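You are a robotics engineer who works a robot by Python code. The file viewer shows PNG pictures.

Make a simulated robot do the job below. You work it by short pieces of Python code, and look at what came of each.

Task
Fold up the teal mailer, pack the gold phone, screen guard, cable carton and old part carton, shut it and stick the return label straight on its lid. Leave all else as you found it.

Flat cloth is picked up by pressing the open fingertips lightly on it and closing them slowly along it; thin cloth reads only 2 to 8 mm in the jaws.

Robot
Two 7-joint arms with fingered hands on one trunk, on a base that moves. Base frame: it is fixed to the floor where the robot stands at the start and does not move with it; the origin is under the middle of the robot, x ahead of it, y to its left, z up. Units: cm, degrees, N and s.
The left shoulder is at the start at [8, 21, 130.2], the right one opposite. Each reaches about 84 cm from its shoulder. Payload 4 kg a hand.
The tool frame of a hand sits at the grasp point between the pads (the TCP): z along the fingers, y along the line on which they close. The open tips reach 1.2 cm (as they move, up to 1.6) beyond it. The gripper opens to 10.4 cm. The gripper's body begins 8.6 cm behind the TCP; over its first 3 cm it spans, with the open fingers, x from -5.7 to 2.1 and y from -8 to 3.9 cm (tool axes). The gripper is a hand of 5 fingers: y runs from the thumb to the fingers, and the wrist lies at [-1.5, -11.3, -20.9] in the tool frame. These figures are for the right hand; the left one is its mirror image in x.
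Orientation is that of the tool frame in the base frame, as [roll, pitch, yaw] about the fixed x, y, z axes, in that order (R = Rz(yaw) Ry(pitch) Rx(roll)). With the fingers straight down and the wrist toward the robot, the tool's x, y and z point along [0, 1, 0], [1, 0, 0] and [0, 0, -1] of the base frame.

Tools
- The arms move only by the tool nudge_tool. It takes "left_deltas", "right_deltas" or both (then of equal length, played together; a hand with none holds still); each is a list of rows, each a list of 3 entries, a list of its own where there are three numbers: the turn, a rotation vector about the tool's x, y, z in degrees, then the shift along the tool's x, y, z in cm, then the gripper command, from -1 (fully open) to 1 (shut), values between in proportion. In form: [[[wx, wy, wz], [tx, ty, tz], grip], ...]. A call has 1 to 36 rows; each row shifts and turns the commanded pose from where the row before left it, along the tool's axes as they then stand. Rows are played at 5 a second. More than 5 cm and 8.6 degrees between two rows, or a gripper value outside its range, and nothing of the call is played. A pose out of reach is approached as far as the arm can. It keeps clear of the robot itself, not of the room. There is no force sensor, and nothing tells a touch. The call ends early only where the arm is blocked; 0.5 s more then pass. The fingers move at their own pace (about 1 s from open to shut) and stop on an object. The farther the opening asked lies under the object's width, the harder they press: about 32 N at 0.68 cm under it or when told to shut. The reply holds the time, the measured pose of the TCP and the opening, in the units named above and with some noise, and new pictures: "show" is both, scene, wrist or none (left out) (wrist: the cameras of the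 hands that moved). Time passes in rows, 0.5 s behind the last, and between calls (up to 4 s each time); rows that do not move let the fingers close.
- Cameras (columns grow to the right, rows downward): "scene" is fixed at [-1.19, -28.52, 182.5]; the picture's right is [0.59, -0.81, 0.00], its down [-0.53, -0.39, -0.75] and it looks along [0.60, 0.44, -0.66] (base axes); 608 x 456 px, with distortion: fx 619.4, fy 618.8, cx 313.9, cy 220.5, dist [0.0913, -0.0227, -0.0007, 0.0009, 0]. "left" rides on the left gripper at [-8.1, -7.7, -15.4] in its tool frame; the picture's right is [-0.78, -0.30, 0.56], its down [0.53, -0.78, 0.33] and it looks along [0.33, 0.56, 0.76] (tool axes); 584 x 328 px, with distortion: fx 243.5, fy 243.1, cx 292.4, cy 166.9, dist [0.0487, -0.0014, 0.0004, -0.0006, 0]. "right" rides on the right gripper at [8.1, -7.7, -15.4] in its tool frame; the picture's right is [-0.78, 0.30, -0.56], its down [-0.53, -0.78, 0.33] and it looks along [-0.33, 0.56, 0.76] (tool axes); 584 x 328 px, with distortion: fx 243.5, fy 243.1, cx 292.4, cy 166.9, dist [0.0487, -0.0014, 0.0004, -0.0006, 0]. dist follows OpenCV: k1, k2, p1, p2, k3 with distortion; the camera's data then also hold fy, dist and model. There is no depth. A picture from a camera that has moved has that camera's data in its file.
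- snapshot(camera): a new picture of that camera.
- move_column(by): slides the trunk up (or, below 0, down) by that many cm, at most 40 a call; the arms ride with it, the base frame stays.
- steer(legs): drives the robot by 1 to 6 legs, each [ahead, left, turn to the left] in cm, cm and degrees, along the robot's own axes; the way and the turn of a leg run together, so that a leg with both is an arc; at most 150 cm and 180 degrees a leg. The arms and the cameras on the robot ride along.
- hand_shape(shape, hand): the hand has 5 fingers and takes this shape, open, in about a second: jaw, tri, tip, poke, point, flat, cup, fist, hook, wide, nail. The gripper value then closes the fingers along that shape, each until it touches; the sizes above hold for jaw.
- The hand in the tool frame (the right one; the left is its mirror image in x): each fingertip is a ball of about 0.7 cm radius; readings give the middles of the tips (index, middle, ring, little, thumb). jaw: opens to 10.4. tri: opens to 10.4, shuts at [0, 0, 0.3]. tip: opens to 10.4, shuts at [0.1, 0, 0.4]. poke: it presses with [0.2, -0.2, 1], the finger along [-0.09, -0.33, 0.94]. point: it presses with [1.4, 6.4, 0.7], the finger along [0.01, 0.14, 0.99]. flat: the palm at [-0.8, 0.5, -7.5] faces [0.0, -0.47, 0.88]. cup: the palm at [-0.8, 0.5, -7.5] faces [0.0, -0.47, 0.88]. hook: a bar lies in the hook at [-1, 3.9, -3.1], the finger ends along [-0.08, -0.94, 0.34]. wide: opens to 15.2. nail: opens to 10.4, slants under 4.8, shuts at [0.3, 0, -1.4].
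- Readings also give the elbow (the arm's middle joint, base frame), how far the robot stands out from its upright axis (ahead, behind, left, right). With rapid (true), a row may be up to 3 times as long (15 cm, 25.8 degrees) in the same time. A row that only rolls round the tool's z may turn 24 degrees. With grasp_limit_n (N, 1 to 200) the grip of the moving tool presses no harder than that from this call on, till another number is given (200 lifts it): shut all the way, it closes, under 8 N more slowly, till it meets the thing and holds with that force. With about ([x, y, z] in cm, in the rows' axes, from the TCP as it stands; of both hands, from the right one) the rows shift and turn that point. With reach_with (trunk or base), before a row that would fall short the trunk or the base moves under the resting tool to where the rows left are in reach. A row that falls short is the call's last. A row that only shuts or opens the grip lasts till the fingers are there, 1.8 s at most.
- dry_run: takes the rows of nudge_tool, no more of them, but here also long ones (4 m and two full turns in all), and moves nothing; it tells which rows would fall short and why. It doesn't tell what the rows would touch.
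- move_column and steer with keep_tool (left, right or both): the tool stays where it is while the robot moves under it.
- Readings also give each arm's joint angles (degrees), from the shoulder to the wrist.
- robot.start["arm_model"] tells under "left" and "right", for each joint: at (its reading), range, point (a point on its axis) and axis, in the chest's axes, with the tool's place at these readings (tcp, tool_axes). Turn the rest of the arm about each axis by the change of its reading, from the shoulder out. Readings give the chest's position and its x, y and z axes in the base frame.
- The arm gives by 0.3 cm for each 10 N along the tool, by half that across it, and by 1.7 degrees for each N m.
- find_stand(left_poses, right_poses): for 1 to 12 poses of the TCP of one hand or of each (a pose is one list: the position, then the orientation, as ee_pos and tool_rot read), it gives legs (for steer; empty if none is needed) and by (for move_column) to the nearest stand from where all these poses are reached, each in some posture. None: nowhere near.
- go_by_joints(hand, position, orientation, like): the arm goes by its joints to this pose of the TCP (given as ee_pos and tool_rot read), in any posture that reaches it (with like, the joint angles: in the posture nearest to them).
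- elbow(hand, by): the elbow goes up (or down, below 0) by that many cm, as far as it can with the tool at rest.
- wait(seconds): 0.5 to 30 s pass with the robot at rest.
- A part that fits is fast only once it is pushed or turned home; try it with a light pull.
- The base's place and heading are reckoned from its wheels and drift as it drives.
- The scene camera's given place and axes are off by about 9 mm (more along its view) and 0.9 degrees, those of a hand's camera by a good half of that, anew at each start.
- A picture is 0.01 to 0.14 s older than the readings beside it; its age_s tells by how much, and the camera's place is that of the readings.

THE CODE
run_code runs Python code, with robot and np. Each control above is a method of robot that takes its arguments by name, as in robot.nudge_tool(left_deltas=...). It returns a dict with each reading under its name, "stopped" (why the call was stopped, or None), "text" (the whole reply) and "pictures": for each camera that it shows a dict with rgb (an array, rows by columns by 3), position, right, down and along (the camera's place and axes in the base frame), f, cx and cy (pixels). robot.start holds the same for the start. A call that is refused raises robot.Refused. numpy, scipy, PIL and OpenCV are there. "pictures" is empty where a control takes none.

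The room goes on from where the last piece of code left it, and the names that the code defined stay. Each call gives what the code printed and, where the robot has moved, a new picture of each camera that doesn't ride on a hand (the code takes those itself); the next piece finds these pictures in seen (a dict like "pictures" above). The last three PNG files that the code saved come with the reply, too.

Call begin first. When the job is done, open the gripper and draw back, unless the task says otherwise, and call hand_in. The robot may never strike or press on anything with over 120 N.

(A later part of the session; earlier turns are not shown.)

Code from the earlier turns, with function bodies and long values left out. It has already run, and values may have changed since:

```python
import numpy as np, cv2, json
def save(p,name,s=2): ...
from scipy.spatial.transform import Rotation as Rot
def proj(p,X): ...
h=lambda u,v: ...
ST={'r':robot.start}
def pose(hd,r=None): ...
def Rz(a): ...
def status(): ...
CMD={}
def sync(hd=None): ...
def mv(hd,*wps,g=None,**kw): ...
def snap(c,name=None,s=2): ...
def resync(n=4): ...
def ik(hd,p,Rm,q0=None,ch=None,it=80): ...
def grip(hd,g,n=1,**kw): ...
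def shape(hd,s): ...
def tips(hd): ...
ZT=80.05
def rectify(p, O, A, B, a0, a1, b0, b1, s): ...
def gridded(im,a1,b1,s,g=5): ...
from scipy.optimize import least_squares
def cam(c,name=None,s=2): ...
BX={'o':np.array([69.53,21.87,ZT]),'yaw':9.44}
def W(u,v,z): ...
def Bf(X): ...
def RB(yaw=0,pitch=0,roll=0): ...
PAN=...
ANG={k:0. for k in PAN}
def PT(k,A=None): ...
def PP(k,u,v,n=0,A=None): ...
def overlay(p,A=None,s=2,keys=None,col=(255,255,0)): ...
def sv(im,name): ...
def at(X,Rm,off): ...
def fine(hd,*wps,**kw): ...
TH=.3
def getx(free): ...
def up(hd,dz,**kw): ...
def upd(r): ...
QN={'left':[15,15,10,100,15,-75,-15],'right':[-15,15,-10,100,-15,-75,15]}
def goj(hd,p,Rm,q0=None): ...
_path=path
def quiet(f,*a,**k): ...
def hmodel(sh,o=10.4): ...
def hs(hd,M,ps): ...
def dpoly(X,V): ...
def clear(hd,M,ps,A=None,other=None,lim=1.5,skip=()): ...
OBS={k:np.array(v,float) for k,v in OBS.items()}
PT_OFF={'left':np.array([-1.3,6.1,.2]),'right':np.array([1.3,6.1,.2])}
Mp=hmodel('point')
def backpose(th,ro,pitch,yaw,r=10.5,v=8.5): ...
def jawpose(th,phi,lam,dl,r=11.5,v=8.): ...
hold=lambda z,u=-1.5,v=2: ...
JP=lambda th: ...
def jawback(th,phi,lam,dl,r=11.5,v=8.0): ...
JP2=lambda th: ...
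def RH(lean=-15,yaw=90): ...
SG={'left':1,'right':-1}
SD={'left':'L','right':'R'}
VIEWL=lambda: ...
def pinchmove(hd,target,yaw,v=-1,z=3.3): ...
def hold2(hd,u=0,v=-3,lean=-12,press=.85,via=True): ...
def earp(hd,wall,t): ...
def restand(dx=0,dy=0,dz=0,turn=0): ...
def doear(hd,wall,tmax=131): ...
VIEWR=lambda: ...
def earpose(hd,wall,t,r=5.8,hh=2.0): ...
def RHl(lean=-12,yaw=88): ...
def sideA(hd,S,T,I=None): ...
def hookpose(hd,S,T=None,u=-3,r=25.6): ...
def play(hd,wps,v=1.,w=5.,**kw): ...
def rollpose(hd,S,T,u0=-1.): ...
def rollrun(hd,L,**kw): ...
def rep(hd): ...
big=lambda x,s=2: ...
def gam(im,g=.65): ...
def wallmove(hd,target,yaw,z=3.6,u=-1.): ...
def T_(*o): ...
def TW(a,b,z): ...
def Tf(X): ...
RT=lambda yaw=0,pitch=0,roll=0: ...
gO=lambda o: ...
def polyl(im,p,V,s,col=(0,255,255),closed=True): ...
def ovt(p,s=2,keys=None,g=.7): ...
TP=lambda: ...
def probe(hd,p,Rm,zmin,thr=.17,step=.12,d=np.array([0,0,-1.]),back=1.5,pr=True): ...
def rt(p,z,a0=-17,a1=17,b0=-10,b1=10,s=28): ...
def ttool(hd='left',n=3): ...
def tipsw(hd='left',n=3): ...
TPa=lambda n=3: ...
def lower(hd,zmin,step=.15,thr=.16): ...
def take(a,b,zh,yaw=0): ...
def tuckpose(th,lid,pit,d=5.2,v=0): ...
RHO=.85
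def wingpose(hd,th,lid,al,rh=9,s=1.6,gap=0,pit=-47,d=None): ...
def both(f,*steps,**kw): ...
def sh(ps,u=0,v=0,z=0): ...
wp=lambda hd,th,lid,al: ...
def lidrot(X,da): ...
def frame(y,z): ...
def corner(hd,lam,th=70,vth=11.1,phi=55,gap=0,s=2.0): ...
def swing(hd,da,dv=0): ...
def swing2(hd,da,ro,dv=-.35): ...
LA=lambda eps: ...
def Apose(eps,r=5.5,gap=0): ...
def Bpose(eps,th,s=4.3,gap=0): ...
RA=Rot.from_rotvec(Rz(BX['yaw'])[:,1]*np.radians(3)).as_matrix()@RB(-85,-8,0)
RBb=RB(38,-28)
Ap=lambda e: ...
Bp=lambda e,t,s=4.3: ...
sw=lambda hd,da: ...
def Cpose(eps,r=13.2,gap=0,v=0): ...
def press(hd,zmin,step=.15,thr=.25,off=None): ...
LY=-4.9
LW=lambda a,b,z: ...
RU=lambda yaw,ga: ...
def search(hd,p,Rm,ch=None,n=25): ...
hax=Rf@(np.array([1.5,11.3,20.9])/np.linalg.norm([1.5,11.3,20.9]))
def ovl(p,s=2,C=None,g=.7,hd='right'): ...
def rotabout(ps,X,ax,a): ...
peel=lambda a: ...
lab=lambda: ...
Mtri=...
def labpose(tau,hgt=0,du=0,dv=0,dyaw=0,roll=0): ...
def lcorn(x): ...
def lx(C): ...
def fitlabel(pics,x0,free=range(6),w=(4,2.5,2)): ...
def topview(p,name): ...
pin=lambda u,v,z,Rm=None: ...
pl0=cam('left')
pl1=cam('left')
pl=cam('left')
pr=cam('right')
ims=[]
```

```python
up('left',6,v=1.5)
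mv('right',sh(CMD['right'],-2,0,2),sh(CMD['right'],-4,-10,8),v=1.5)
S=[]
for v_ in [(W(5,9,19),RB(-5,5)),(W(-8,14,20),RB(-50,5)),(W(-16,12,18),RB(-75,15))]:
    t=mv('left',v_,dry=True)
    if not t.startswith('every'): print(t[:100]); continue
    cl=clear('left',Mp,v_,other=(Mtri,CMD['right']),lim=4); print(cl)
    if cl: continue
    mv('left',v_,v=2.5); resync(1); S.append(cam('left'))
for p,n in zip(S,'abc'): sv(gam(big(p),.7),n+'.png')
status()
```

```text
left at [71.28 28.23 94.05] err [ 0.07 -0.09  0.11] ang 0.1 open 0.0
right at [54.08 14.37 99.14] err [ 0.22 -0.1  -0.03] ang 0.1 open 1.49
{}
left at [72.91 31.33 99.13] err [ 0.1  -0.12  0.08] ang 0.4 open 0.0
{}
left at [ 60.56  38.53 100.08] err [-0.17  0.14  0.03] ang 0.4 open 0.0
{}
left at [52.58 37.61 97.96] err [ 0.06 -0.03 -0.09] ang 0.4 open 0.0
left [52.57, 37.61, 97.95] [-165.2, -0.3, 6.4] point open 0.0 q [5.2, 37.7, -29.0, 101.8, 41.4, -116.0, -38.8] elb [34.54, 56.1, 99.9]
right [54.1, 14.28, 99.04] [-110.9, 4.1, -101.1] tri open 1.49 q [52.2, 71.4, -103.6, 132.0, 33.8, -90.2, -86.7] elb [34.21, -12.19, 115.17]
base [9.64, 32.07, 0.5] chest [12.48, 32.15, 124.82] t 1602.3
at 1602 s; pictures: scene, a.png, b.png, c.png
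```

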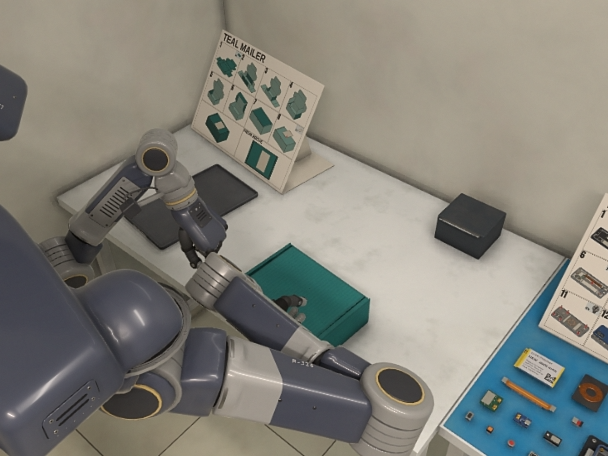

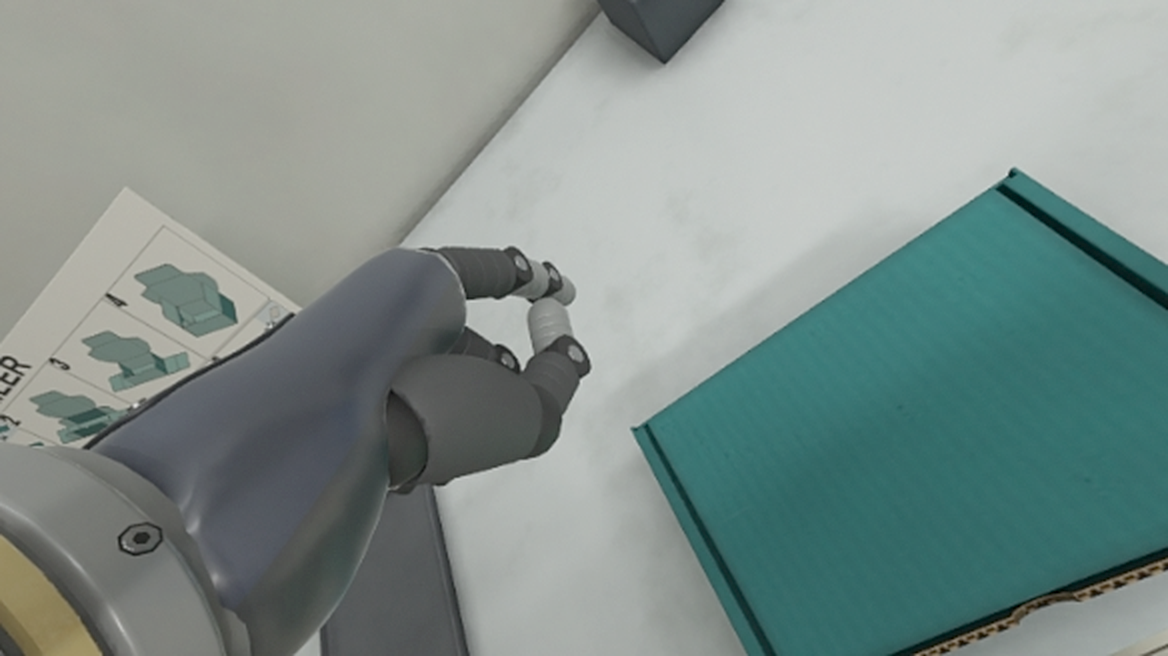

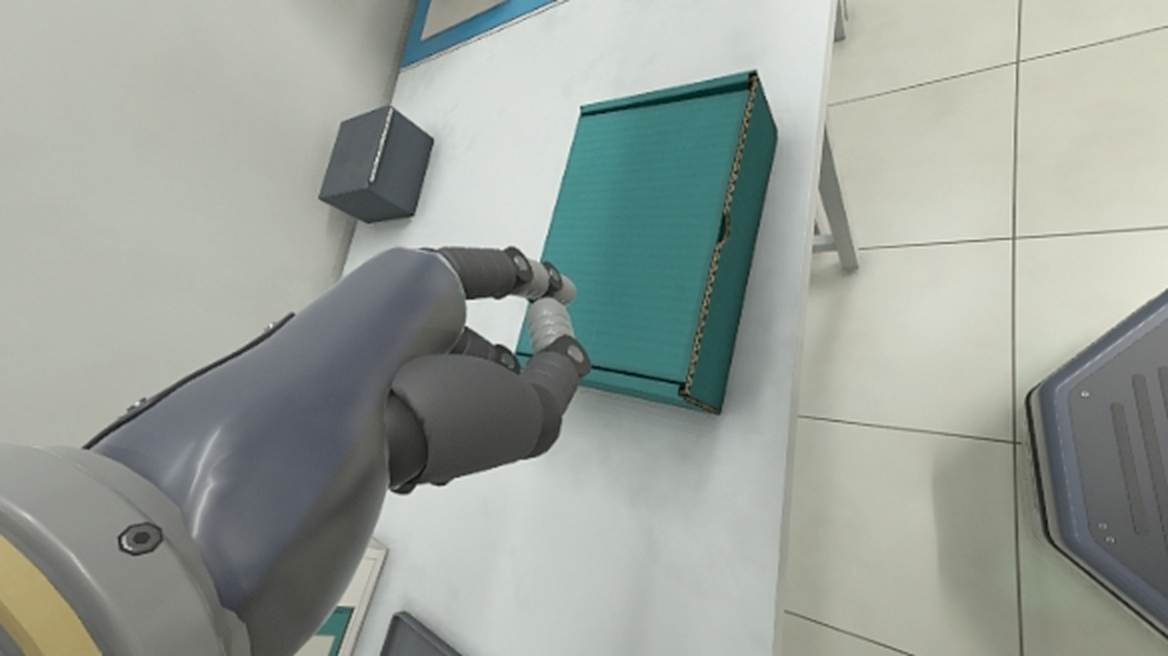

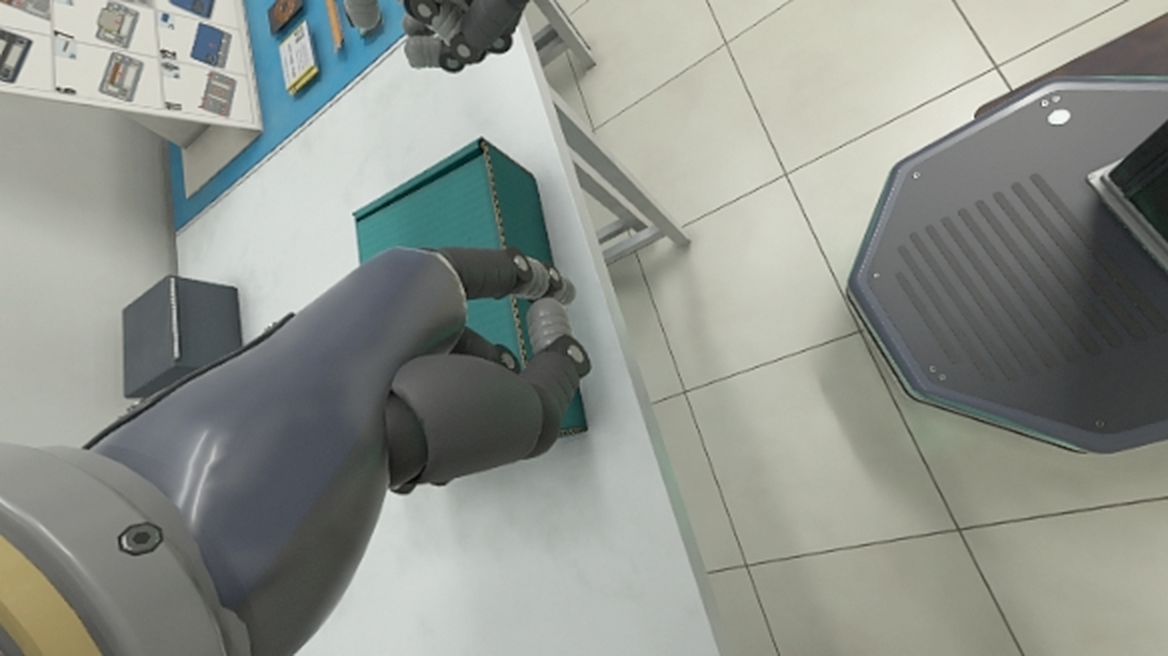

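```python
mv('left',(W(-6,22,20),RB(-55,-5)),(W(0,28,20),RB(-55,-15)),v=2.5)
P=np.array([73.,12,104.])
rolls=[(P,Rot.from_rotvec(hax*np.radians(a)).as_matrix()@RU(LY,10)) for a in (0,45,90,135,180)]
t=mv('right',*rolls,dry=True); print(t[:200]); assert t.startswith('every')
print([clear('right',hmodel('jaw',3),r_,other=(Mp,CMD['left']),lim=6) for r_ in rolls])
mv('right',*rolls,v=2,w=6); resync(1); status()
pr=cam('right','a.png'); s=cam('scene','b.png')
```

```text
left at [ 70.69  51.2  100.01] err [-0.09  0.2  -0.04] ang 0.4 open 0.0
every row is in reach
right fingertips at the last pose, as now bent (base frame): [[74.4, 12.9, 104.2], [74.1, 11.2, 104.5], [69.7, 10.7, 109.1], [69.1, 9.7, 109.8], [71.7, 12.4, 103.3]]
[{}, {}, {}, {}, {}]
right at [ 72.85  12.25 104.14] err [-0.15  0.25  0.14] ang 0.3 open 1.49
left [70.73, 51.15, 99.97] [165.1, 0.2, 25.8] point open 0.0 q [22.3, 48.3, -11.3, 68.8, 59.4, -94.6, -61.3] elb [36.88, 61.8, 103.34]
right [72.85, 12.23, 104.15] [156.4, 4.3, 79.5] tri open 1.49 q [24.8, 36.9, -41.0, 102.3, -7.8, -77.2, 28.7] elb [32.67, 3.28, 99.64]
base [9.64, 32.07, 0.5] chest [12.37, 32.32, 124.78] t 1614.6
at 1615 s; pictures: scene, a.png, b.png
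```

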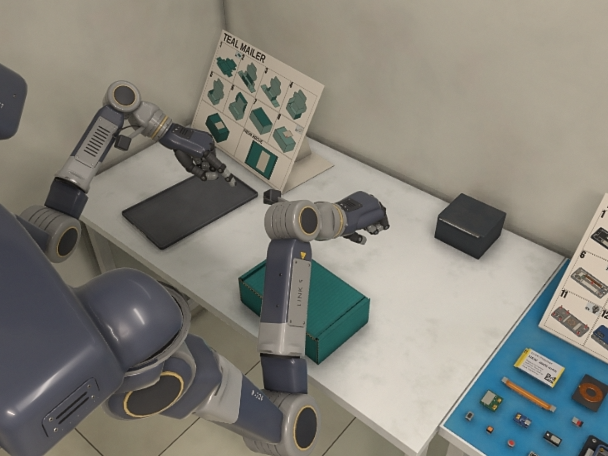

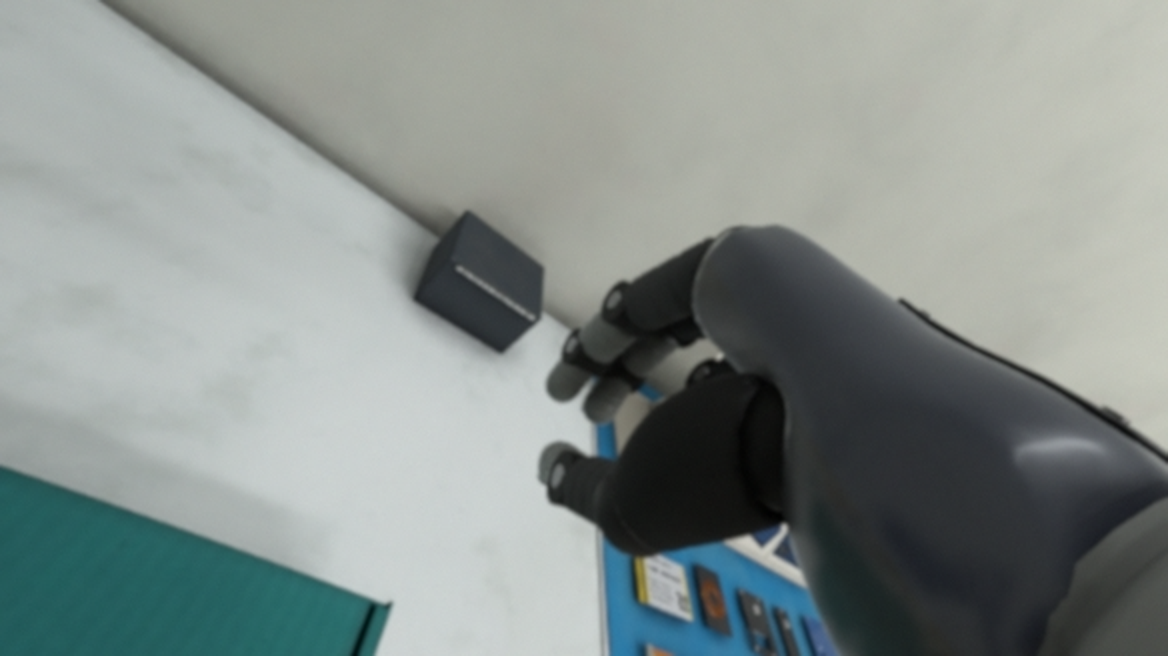

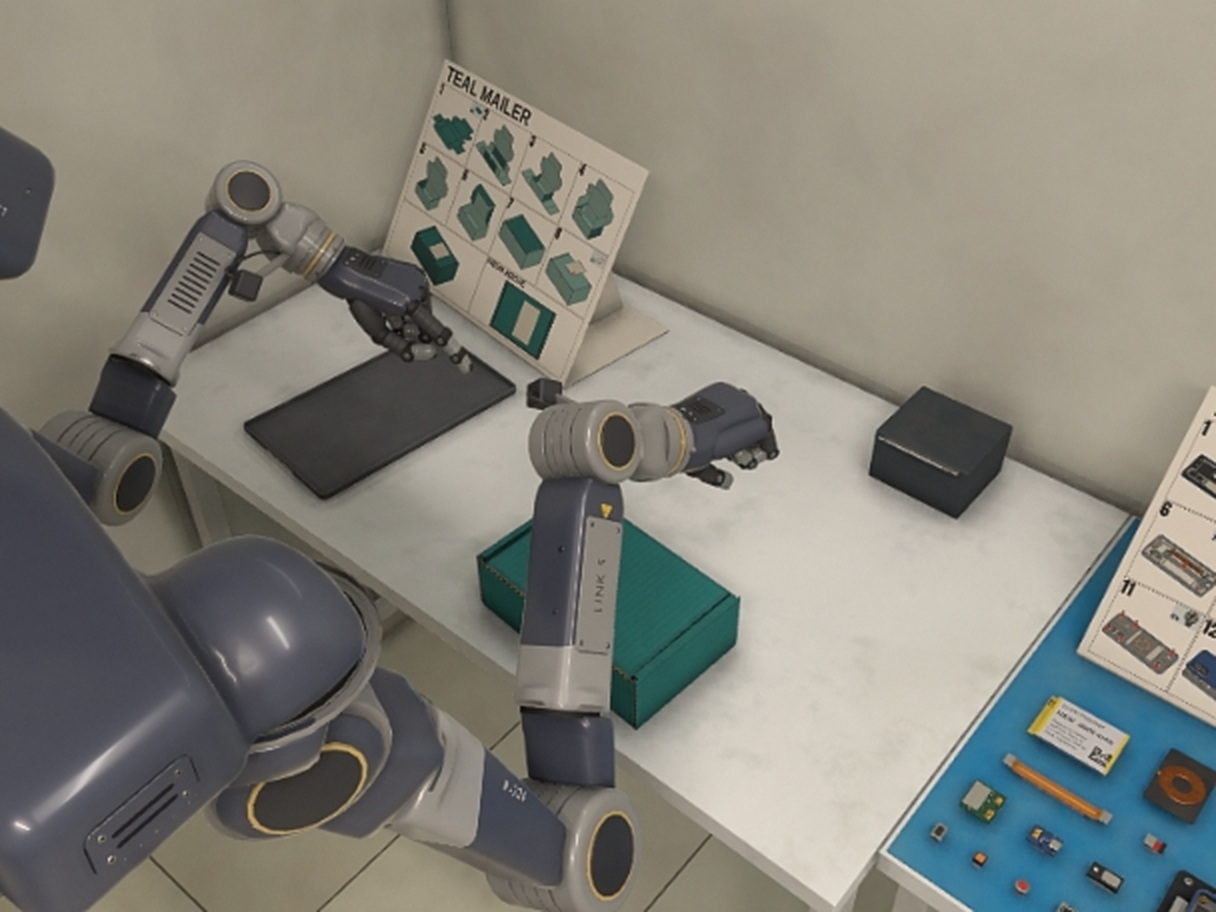

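```python
import inspect
print(status())
print(BX,ANG)
p=cam('scene','s.png')
```

```text
left [70.73, 51.15, 99.97] [165.1, 0.2, 25.8] point open 0.0 q [22.3, 48.3, -11.3, 68.8, 59.4, -94.6, -61.3] elb [36.88, 61.8, 103.34]
right [72.85, 12.23, 104.15] [156.4, 4.3, 79.5] tri open 1.49 q [24.8, 36.9, -41.0, 102.3, -7.8, -77.2, 28.7] elb [32.67, 3.28, 99.64]
base [9.64, 32.07, 0.5] chest [12.37, 32.32, 124.78] t 1614.6
None
{'o': array([66.48, 23.33, 80.05]), 'yaw': np.float64(-8.834416913924073)} {'base': 0.0, 'F': 89, 'B': 87, 'lid': 95, 'tuck': 90, 'FeL': 90, 'BeL': 90, 'SL': 89, 'TL': 90, 'IL': 90, 'WL': 90, 'FeR': 90, 'BeR': 90, 'SR': 88, 'TR': 90, 'IR': 90, 'WR': 90}
at 1615 s; pictures: s.png
```

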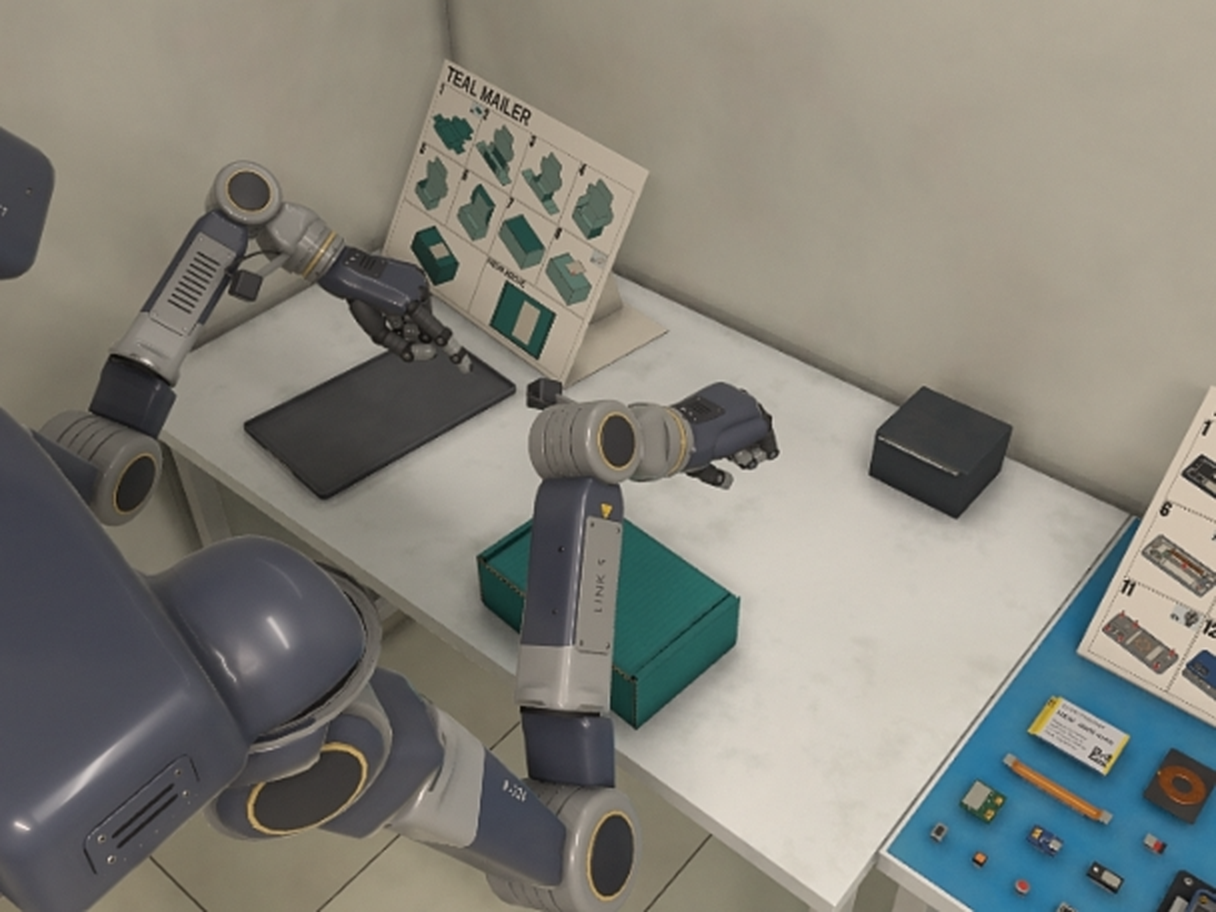

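```python
for k,v in PAN.items(): print(k,v)
print(PT_OFF,RHO,TH,SG,SD)
print(np.round(RA,2),np.round(RBb,2))
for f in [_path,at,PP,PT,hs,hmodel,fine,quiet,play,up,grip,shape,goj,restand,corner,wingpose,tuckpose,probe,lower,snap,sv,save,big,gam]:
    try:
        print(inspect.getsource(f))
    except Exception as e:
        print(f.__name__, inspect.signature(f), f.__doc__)
print(OBS.keys())
for k in PAN: print(k,np.round([Bf(PP(k,u,v)) for u,v in PAN[k][3]],2).tolist())
```

```text
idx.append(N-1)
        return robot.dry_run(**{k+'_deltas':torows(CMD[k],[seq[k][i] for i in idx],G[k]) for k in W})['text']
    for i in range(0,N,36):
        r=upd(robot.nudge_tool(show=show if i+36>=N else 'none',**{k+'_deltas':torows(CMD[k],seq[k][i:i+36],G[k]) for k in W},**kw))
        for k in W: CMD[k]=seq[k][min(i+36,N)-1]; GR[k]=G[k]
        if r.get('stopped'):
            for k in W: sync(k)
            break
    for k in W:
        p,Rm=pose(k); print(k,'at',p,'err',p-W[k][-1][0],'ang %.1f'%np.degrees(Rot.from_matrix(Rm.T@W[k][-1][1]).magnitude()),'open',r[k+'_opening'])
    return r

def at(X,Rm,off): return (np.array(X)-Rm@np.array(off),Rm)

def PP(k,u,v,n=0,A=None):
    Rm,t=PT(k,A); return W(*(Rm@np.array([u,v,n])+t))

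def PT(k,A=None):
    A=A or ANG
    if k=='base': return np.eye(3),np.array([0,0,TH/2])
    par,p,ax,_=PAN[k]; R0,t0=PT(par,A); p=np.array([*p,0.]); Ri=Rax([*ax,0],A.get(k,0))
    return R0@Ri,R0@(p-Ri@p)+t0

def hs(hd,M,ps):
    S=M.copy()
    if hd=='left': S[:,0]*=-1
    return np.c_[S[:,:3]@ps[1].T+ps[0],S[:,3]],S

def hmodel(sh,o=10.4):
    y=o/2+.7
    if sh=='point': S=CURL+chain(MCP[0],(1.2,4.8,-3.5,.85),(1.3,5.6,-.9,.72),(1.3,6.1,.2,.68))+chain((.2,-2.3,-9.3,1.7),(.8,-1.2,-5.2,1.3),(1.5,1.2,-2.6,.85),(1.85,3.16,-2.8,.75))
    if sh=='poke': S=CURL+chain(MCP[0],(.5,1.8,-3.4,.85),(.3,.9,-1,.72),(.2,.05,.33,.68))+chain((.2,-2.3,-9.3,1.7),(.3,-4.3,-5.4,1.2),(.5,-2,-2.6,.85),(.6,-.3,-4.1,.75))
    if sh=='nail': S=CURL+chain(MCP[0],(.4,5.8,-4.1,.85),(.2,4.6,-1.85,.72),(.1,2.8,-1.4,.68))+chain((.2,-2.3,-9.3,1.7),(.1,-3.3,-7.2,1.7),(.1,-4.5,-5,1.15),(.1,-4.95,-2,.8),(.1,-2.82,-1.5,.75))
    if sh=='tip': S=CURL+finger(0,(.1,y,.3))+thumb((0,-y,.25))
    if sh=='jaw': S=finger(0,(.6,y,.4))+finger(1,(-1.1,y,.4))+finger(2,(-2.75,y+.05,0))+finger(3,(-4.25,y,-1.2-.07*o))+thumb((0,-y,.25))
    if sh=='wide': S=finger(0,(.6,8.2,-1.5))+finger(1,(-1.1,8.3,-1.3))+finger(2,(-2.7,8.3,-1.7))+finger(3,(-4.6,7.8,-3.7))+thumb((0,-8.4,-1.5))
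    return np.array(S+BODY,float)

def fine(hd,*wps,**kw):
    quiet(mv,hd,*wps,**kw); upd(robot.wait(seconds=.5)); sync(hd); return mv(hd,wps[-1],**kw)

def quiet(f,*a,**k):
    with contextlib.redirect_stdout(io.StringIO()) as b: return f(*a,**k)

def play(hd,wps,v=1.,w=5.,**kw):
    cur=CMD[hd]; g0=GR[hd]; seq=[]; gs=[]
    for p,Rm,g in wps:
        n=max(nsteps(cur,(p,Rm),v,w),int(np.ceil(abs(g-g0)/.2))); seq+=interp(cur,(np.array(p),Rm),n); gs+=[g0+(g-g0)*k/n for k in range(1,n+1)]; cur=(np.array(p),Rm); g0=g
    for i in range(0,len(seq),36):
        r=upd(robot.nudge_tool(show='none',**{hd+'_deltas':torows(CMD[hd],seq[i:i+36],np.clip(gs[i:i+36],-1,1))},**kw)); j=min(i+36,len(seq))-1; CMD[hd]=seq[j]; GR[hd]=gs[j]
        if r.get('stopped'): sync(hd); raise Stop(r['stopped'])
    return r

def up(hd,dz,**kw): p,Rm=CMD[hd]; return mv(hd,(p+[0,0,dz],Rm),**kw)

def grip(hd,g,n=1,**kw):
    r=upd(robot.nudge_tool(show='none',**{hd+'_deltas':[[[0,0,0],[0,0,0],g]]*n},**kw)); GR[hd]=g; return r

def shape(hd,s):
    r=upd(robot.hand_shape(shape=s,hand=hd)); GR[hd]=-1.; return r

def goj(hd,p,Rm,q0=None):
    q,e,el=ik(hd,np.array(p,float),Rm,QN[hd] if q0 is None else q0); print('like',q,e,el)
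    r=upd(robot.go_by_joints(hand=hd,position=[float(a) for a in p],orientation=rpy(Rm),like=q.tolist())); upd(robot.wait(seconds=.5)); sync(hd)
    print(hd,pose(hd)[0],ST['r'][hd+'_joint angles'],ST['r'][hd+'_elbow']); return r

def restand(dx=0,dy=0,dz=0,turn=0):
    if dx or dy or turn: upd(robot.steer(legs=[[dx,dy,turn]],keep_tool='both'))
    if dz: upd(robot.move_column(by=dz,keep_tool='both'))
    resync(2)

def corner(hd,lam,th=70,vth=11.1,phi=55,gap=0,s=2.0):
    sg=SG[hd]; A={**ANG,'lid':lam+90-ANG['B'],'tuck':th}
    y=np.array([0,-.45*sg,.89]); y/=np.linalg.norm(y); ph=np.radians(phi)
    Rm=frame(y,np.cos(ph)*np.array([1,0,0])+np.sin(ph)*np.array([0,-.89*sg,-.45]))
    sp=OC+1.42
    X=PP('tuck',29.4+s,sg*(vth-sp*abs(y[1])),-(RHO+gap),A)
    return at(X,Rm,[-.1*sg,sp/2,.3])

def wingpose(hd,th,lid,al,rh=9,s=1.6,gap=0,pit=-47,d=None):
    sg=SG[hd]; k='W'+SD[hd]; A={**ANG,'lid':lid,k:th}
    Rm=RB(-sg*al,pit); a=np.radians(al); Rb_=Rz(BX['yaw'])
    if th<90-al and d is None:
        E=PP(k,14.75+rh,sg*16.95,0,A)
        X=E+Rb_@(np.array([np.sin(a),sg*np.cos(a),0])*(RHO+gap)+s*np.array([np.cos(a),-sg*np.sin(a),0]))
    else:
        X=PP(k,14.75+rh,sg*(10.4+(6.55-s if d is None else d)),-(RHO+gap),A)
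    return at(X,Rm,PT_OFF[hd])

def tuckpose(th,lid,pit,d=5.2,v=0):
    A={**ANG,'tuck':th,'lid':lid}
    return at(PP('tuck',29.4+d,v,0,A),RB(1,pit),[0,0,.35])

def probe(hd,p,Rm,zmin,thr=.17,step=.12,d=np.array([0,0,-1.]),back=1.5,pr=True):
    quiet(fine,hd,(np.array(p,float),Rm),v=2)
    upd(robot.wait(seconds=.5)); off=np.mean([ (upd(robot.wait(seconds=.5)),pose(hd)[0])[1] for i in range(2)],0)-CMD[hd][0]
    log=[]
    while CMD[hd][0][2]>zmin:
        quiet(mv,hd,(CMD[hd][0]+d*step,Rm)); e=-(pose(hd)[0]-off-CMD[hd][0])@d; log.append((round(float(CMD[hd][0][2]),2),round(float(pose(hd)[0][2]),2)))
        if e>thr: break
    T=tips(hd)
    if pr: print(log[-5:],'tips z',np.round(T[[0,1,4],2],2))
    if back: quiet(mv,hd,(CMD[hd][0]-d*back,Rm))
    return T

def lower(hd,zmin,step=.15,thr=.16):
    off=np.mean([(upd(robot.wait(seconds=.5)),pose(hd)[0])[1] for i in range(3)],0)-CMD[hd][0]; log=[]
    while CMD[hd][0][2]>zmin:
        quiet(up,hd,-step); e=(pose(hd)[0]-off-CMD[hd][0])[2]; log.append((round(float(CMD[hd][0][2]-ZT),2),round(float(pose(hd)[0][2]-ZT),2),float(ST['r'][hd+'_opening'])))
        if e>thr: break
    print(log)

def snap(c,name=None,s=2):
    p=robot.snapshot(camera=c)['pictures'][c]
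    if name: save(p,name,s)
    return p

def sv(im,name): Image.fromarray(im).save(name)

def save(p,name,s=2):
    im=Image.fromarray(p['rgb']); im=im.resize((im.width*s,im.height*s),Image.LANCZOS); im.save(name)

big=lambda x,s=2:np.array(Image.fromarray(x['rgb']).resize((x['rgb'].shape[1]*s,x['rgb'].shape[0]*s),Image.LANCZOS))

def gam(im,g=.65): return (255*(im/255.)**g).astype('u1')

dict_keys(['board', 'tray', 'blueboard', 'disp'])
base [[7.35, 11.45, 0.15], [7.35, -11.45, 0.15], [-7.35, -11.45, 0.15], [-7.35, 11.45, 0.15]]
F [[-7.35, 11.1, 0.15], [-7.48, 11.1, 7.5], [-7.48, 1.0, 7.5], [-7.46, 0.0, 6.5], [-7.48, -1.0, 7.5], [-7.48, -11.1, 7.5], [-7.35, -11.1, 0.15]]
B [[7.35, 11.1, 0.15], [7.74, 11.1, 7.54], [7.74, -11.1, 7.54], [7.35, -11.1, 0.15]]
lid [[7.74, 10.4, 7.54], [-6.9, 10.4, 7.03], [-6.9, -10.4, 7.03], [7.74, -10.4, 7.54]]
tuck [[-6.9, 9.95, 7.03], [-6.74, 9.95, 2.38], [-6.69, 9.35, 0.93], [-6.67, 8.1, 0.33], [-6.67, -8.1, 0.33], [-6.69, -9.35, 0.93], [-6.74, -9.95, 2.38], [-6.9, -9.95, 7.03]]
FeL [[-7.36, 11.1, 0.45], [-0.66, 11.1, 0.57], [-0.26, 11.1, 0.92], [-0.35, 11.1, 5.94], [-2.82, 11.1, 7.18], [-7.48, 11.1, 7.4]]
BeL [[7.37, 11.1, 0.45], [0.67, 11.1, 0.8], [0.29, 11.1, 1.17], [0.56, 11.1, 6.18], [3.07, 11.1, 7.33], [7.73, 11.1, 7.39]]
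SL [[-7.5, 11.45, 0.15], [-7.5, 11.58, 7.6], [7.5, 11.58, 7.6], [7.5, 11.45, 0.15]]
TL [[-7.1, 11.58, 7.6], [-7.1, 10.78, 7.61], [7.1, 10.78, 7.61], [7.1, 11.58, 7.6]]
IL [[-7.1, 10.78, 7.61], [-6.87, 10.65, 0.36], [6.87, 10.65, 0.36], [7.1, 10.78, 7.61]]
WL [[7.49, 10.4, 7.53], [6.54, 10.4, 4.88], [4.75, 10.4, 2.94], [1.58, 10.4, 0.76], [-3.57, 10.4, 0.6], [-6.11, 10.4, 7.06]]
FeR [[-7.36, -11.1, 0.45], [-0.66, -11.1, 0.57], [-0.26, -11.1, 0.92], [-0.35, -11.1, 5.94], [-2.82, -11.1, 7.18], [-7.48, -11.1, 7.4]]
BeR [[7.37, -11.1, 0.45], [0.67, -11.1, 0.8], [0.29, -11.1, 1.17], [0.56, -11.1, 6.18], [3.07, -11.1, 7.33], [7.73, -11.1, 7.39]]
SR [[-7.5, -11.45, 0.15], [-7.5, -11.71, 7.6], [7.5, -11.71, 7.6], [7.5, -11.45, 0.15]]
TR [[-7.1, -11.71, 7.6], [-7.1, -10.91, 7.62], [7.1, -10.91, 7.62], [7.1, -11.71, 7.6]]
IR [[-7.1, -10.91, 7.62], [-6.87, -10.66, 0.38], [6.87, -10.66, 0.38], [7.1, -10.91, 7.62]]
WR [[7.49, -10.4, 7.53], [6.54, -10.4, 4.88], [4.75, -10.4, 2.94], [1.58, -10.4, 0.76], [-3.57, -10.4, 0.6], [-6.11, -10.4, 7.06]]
at 1615 s; pictures: none, as the robot has not moved
```

```python
print(PT_OFF,RHO,TH)
shape('right','wide'); print(np.round(ttool('right'),2), ST['r']['right_opening'])
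for pit in (0,15,30,45):
    Rm=RB(0,pit); ps=at(W(8.6,0,7.0),Rm,[0,8.2,-1.5])
    print(pit,ik('right',ps[0],Rm,QN['right']))
ps=(W(0.4,0,14),RB(0,0)); print(mv('right',ps,dry=True))
```

```text
{'left': array([-1.31,  6.22,  0.08]), 'right': array([1.33, 6.2 , 0.05])} 0.85 0.3
[[ 0.58  8.13 -1.42]
 [-1.08  8.32 -1.31]
 [-2.83  8.41 -1.69]
 [-4.64  7.75 -3.79]
 [ 0.05 -8.39 -1.48]] 15.2
0 (array([-12.88,  23.36,  -5.14,  83.35, -14.52, -72.89,  27.75]), np.float64(0.00871155074804318), array([28.65, 14.35, 96.34]))
15 (array([-11.62,  35.63,  -2.69,  74.43,  -6.67, -89.05,  22.36]), np.float64(0.003087963279268971), array([34.37, 15.46, 99.05]))
30 (array([-10.38,  49.1 ,   0.05,  57.71,  -2.04, -99.54,  19.18]), np.float64(0.000293177012694328), array([ 39.87,  16.28, 103.38]))
45 (array([  -8.42,   65.81,    2.02,   29.15,    0.91, -101.95,   17.07]), np.float64(0.0010295641136379551), array([ 45.18,  16.49, 110.36]))
every row is in reach
right fingertips at the last pose, as now bent (base frame): [[75.1, 22.7, 95.4], [74.9, 21.0, 95.3], [74.6, 19.3, 95.7], [73.9, 17.6, 97.8], [58.6, 24.6, 95.5]]
at 1617 s; pictures: scene
```

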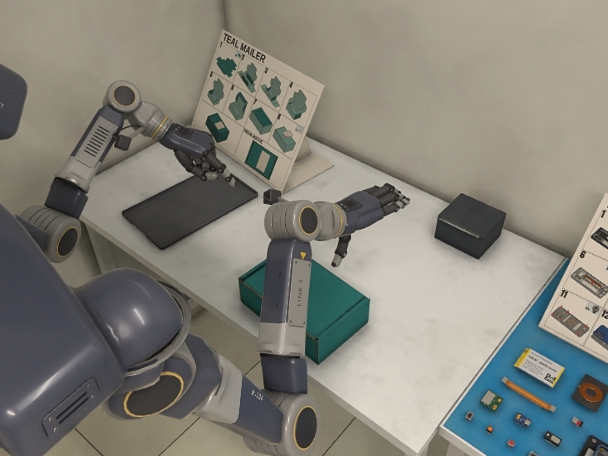

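```python
mv('right',(W(0.4,-0.3,12),RB(0,0)),v=3,w=6)
upd(robot.wait(seconds=.5)); sync('right'); mv('right',(W(0.4,-0.3,9),RB(0,0)),v=1.5)
pr=cam('right'); sv(gam(big(pr),.6),'r.png'); sv(gam(overlay(pr,keys=['F','lid','TL','TR']),.6),'ro.png')
pl=cam('left'); sv(gam(overlay(pl,keys=['F','lid','TL','TR','SL']),.6),'lo.png')
print(np.round([Bf(t) for t in tips('right')],2))
```

```text
right at [66.98 23.03 91.95] err [ 0.15  0.06 -0.1 ] ang 0.1 open 15.2
right at [66.67 22.91 89.16] err [-0.16 -0.06  0.11] ang 0.2 open 15.2
[[ 8.38  0.21 10.53]
 [ 8.57 -1.45 10.42]
 [ 8.66 -3.2  10.81]
 [ 8.   -5.01 12.92]
 [-8.14 -0.33 10.59]]
at 1621 s; pictures: scene, r.png, ro.png, lo.png
```

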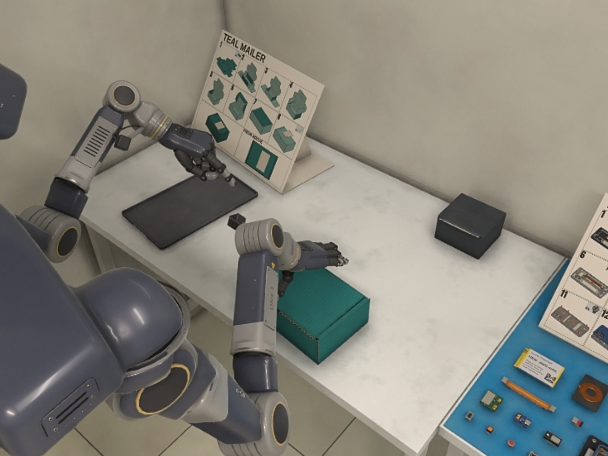

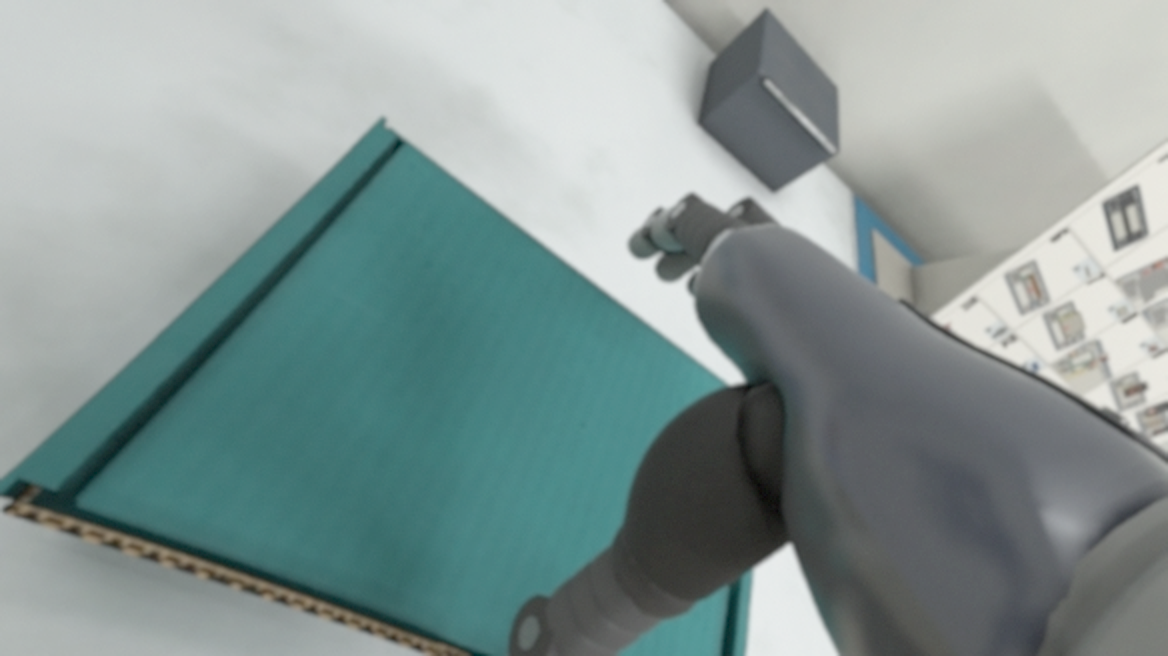

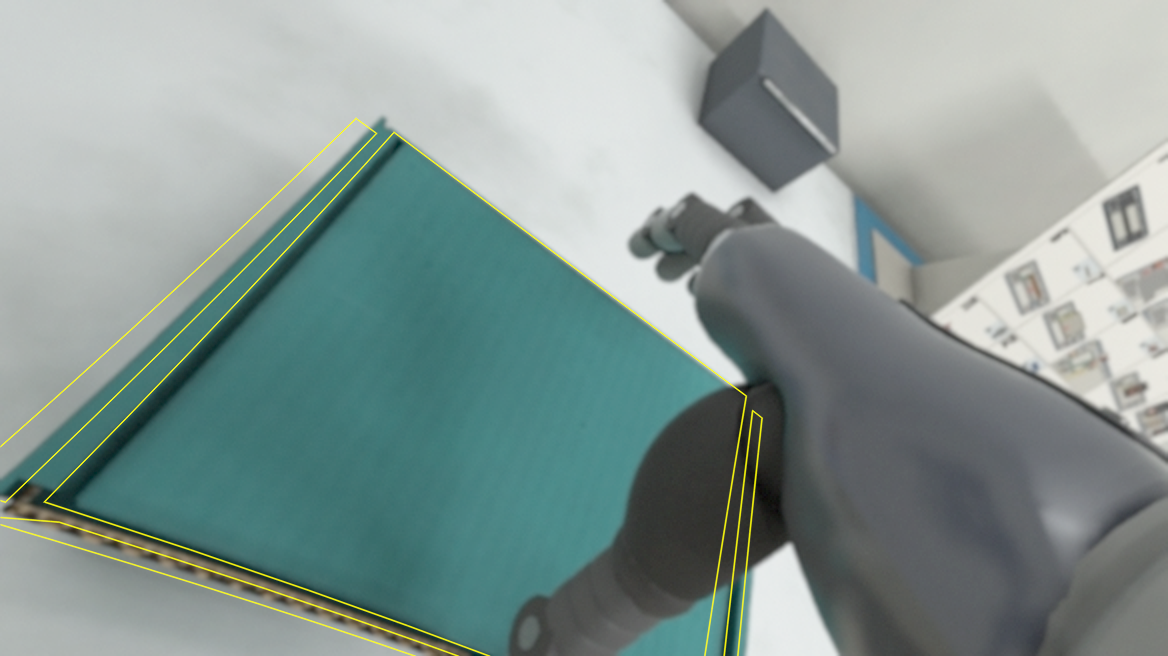

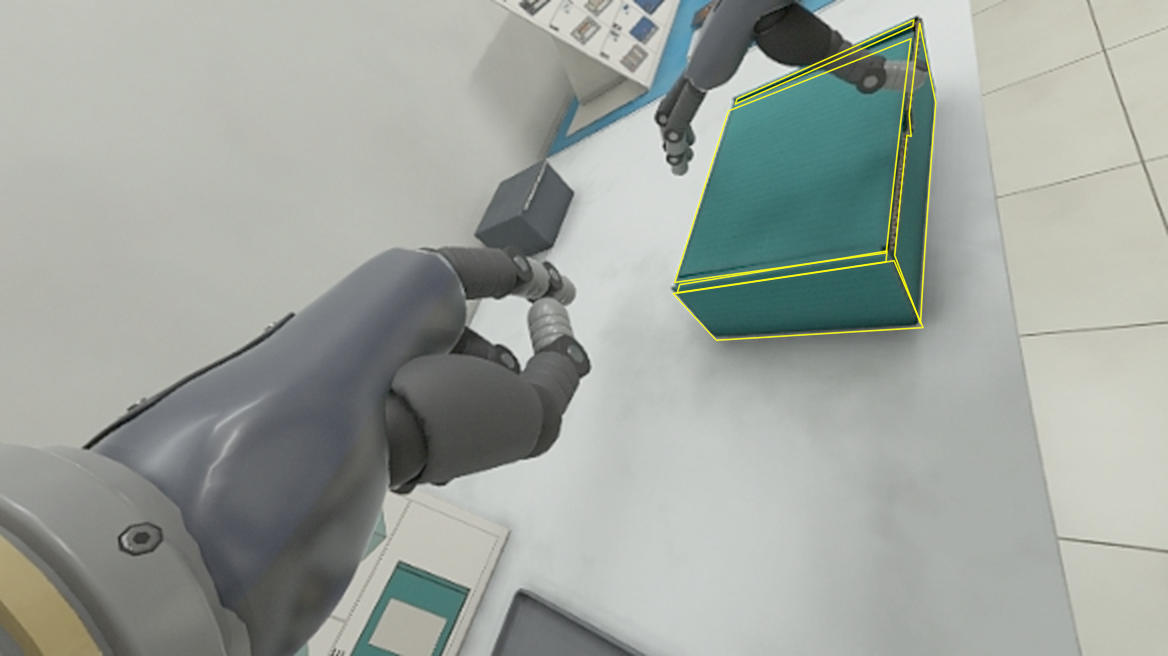

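```python
up('right',4,v=2)
shape('right','tip'); grip('right',gO(5),1,grasp_limit_n=32); upd(robot.wait(seconds=.5))
T=ttool('right'); print(np.round(T,2),ST['r']['right_opening']); TO=T[4].copy()
RTb=RB(0,-20)
thp=lambda u,v,z,Rm=None: at(W(u,v,z),RTb if Rm is None else Rm,TO)
ps=thp(-9.0,-0.3,9.0); d=mv('right',ps,dry=True); print(d)
print(clear('right',hmodel('tip',5),thp(-7.7,-.3,7.2)))
if d.startswith('every'):
    fine('right',ps,v=2)
    pr=cam('right'); sv(gam(big(pr),.6),'r.png'); sv(gam(overlay(pr,keys=['F','lid','TL','TR']),.6),'ro.png')
    print(np.round([Bf(t) for t in tips('right')],2))
```

```text
right at [66.65 23.01 93.16] err [-0.18  0.04  0.11] ang 0.2 open 15.2
[[ 0.05  3.22  0.4 ]
 [-0.93 -0.5  -4.67]
 [-2.46 -0.71 -5.48]
 [-3.59 -0.81 -6.14]
 [-0.02 -3.32  0.25]] 4.85
every row is in reach
right fingertips at the last pose, as now bent (base frame): [[63.5, 23.5, 91.2], [58.3, 23.4, 94.8], [57.5, 21.9, 95.4], [57.0, 20.8, 96.0], [57.4, 24.4, 89.1]]
{'F': (-0.6, (0, -3, 0)), 'lid': (-0.2, (0, -3, 0)), 'tuck': (-0.2, (0, -3, 0))}
right at [60.42 23.86 90.27] err [-0.13 -0.11 -0.15] ang 0.2 open 4.85
[[-2.91 -0.36 10.95]
 [-8.14 -1.32 14.44]
 [-8.62 -2.85 15.14]
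 [-8.94 -3.97 15.73]
 [-9.11 -0.43  8.85]]
at 1629 s; pictures: scene, r.png, ro.png
```

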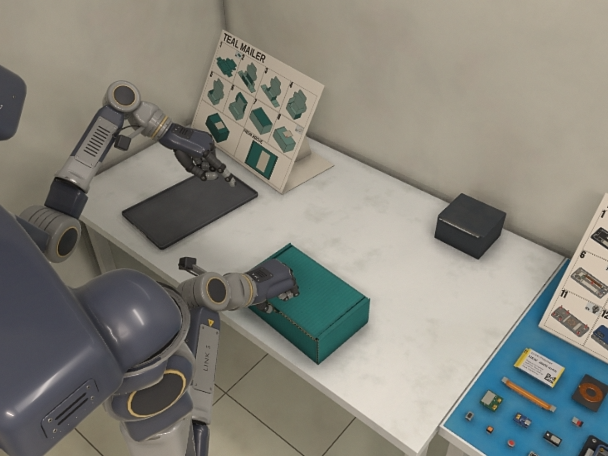

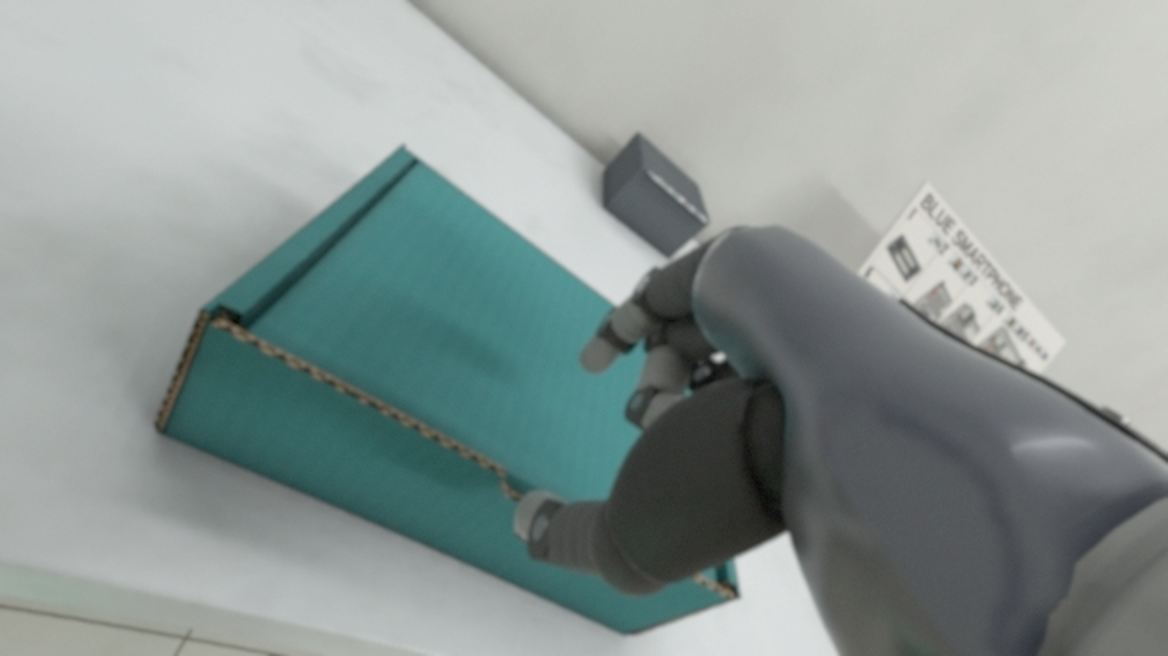

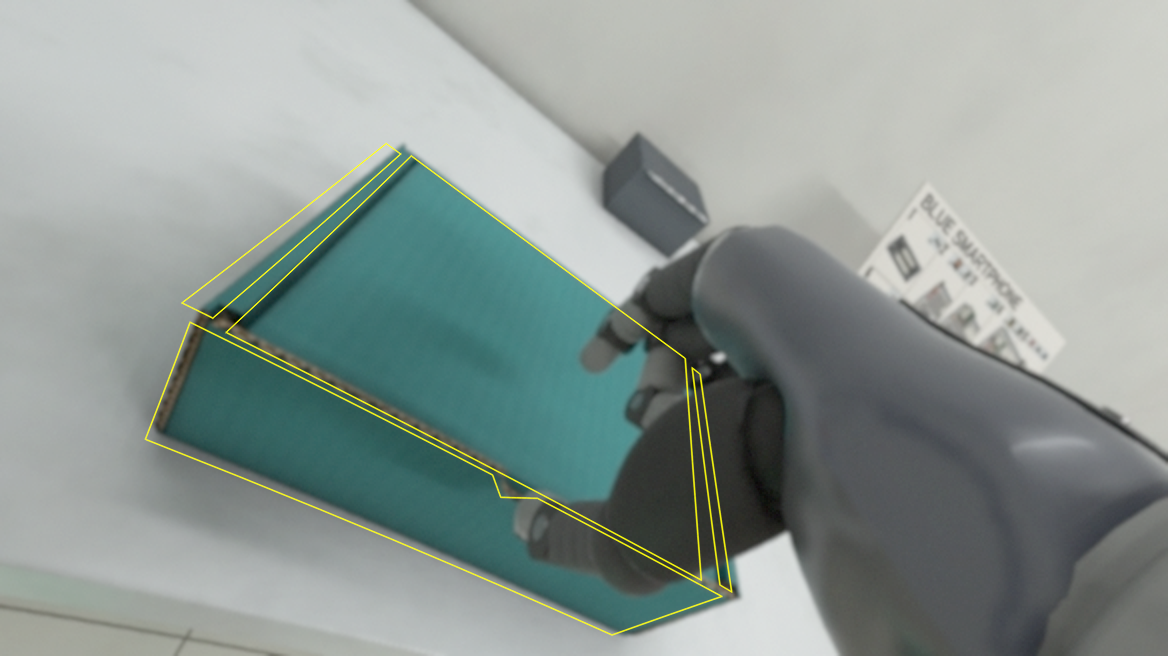

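```python
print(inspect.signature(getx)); 
print('thumb px',2*proj(pr,tips('right')[4]),'index',2*proj(pr,tips('right')[0]))
BX0={'o':BX['o'].copy(),'yaw':BX['yaw']}
obs=[((-7.5,11.6,0.05),(157,429)),((-7.5,11.7,7.7),(202,310)),((7.5,11.7,7.7),(404,145)),((-7.5,-11.8,7.7),(740,596)),((-7.5,-11.6,0.0),(628,634))]
def res(x):
    return np.concatenate([proj(pr,np.array([x[0],x[1],x[3]])+Rz(x[2])@np.array(X))[0]-h(*px) for X,px in obs])
s=least_squares(res,[66.5,23,-8.8,ZT]); print(s.x,np.round(s.fun,1))
s2=least_squares(lambda x:res([*x,ZT]),[66.5,23,-8.8]); print(s2.x,np.round(s2.fun,1))
BX['o'][:2]=s2.x[:2]; BX['yaw']=s2.x[2]
mv('right',thp(-11.5,-2.0,9.5),v=2)
pr2=cam('right'); sv(gam(overlay(pr2,keys=['F','lid','TL','TR']),.6),'ro.png')
im=gam(rectify(pr2,W(-7.6,0,0),Rz(BX['yaw'])@np.array([0,0,1.]),Rz(BX['yaw'])@np.array([0,1.,0]),4,10,-4,4,100),.6)
sv(gridded(im,10,4,100,1),'n.png')
```

```text
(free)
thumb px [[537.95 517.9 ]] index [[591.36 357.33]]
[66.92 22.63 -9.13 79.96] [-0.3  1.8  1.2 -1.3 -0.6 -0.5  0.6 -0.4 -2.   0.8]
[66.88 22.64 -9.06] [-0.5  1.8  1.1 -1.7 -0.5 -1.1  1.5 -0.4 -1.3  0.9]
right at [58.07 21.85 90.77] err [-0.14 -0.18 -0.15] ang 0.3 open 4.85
at 1630 s; pictures: scene, ro.png, n.png
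```

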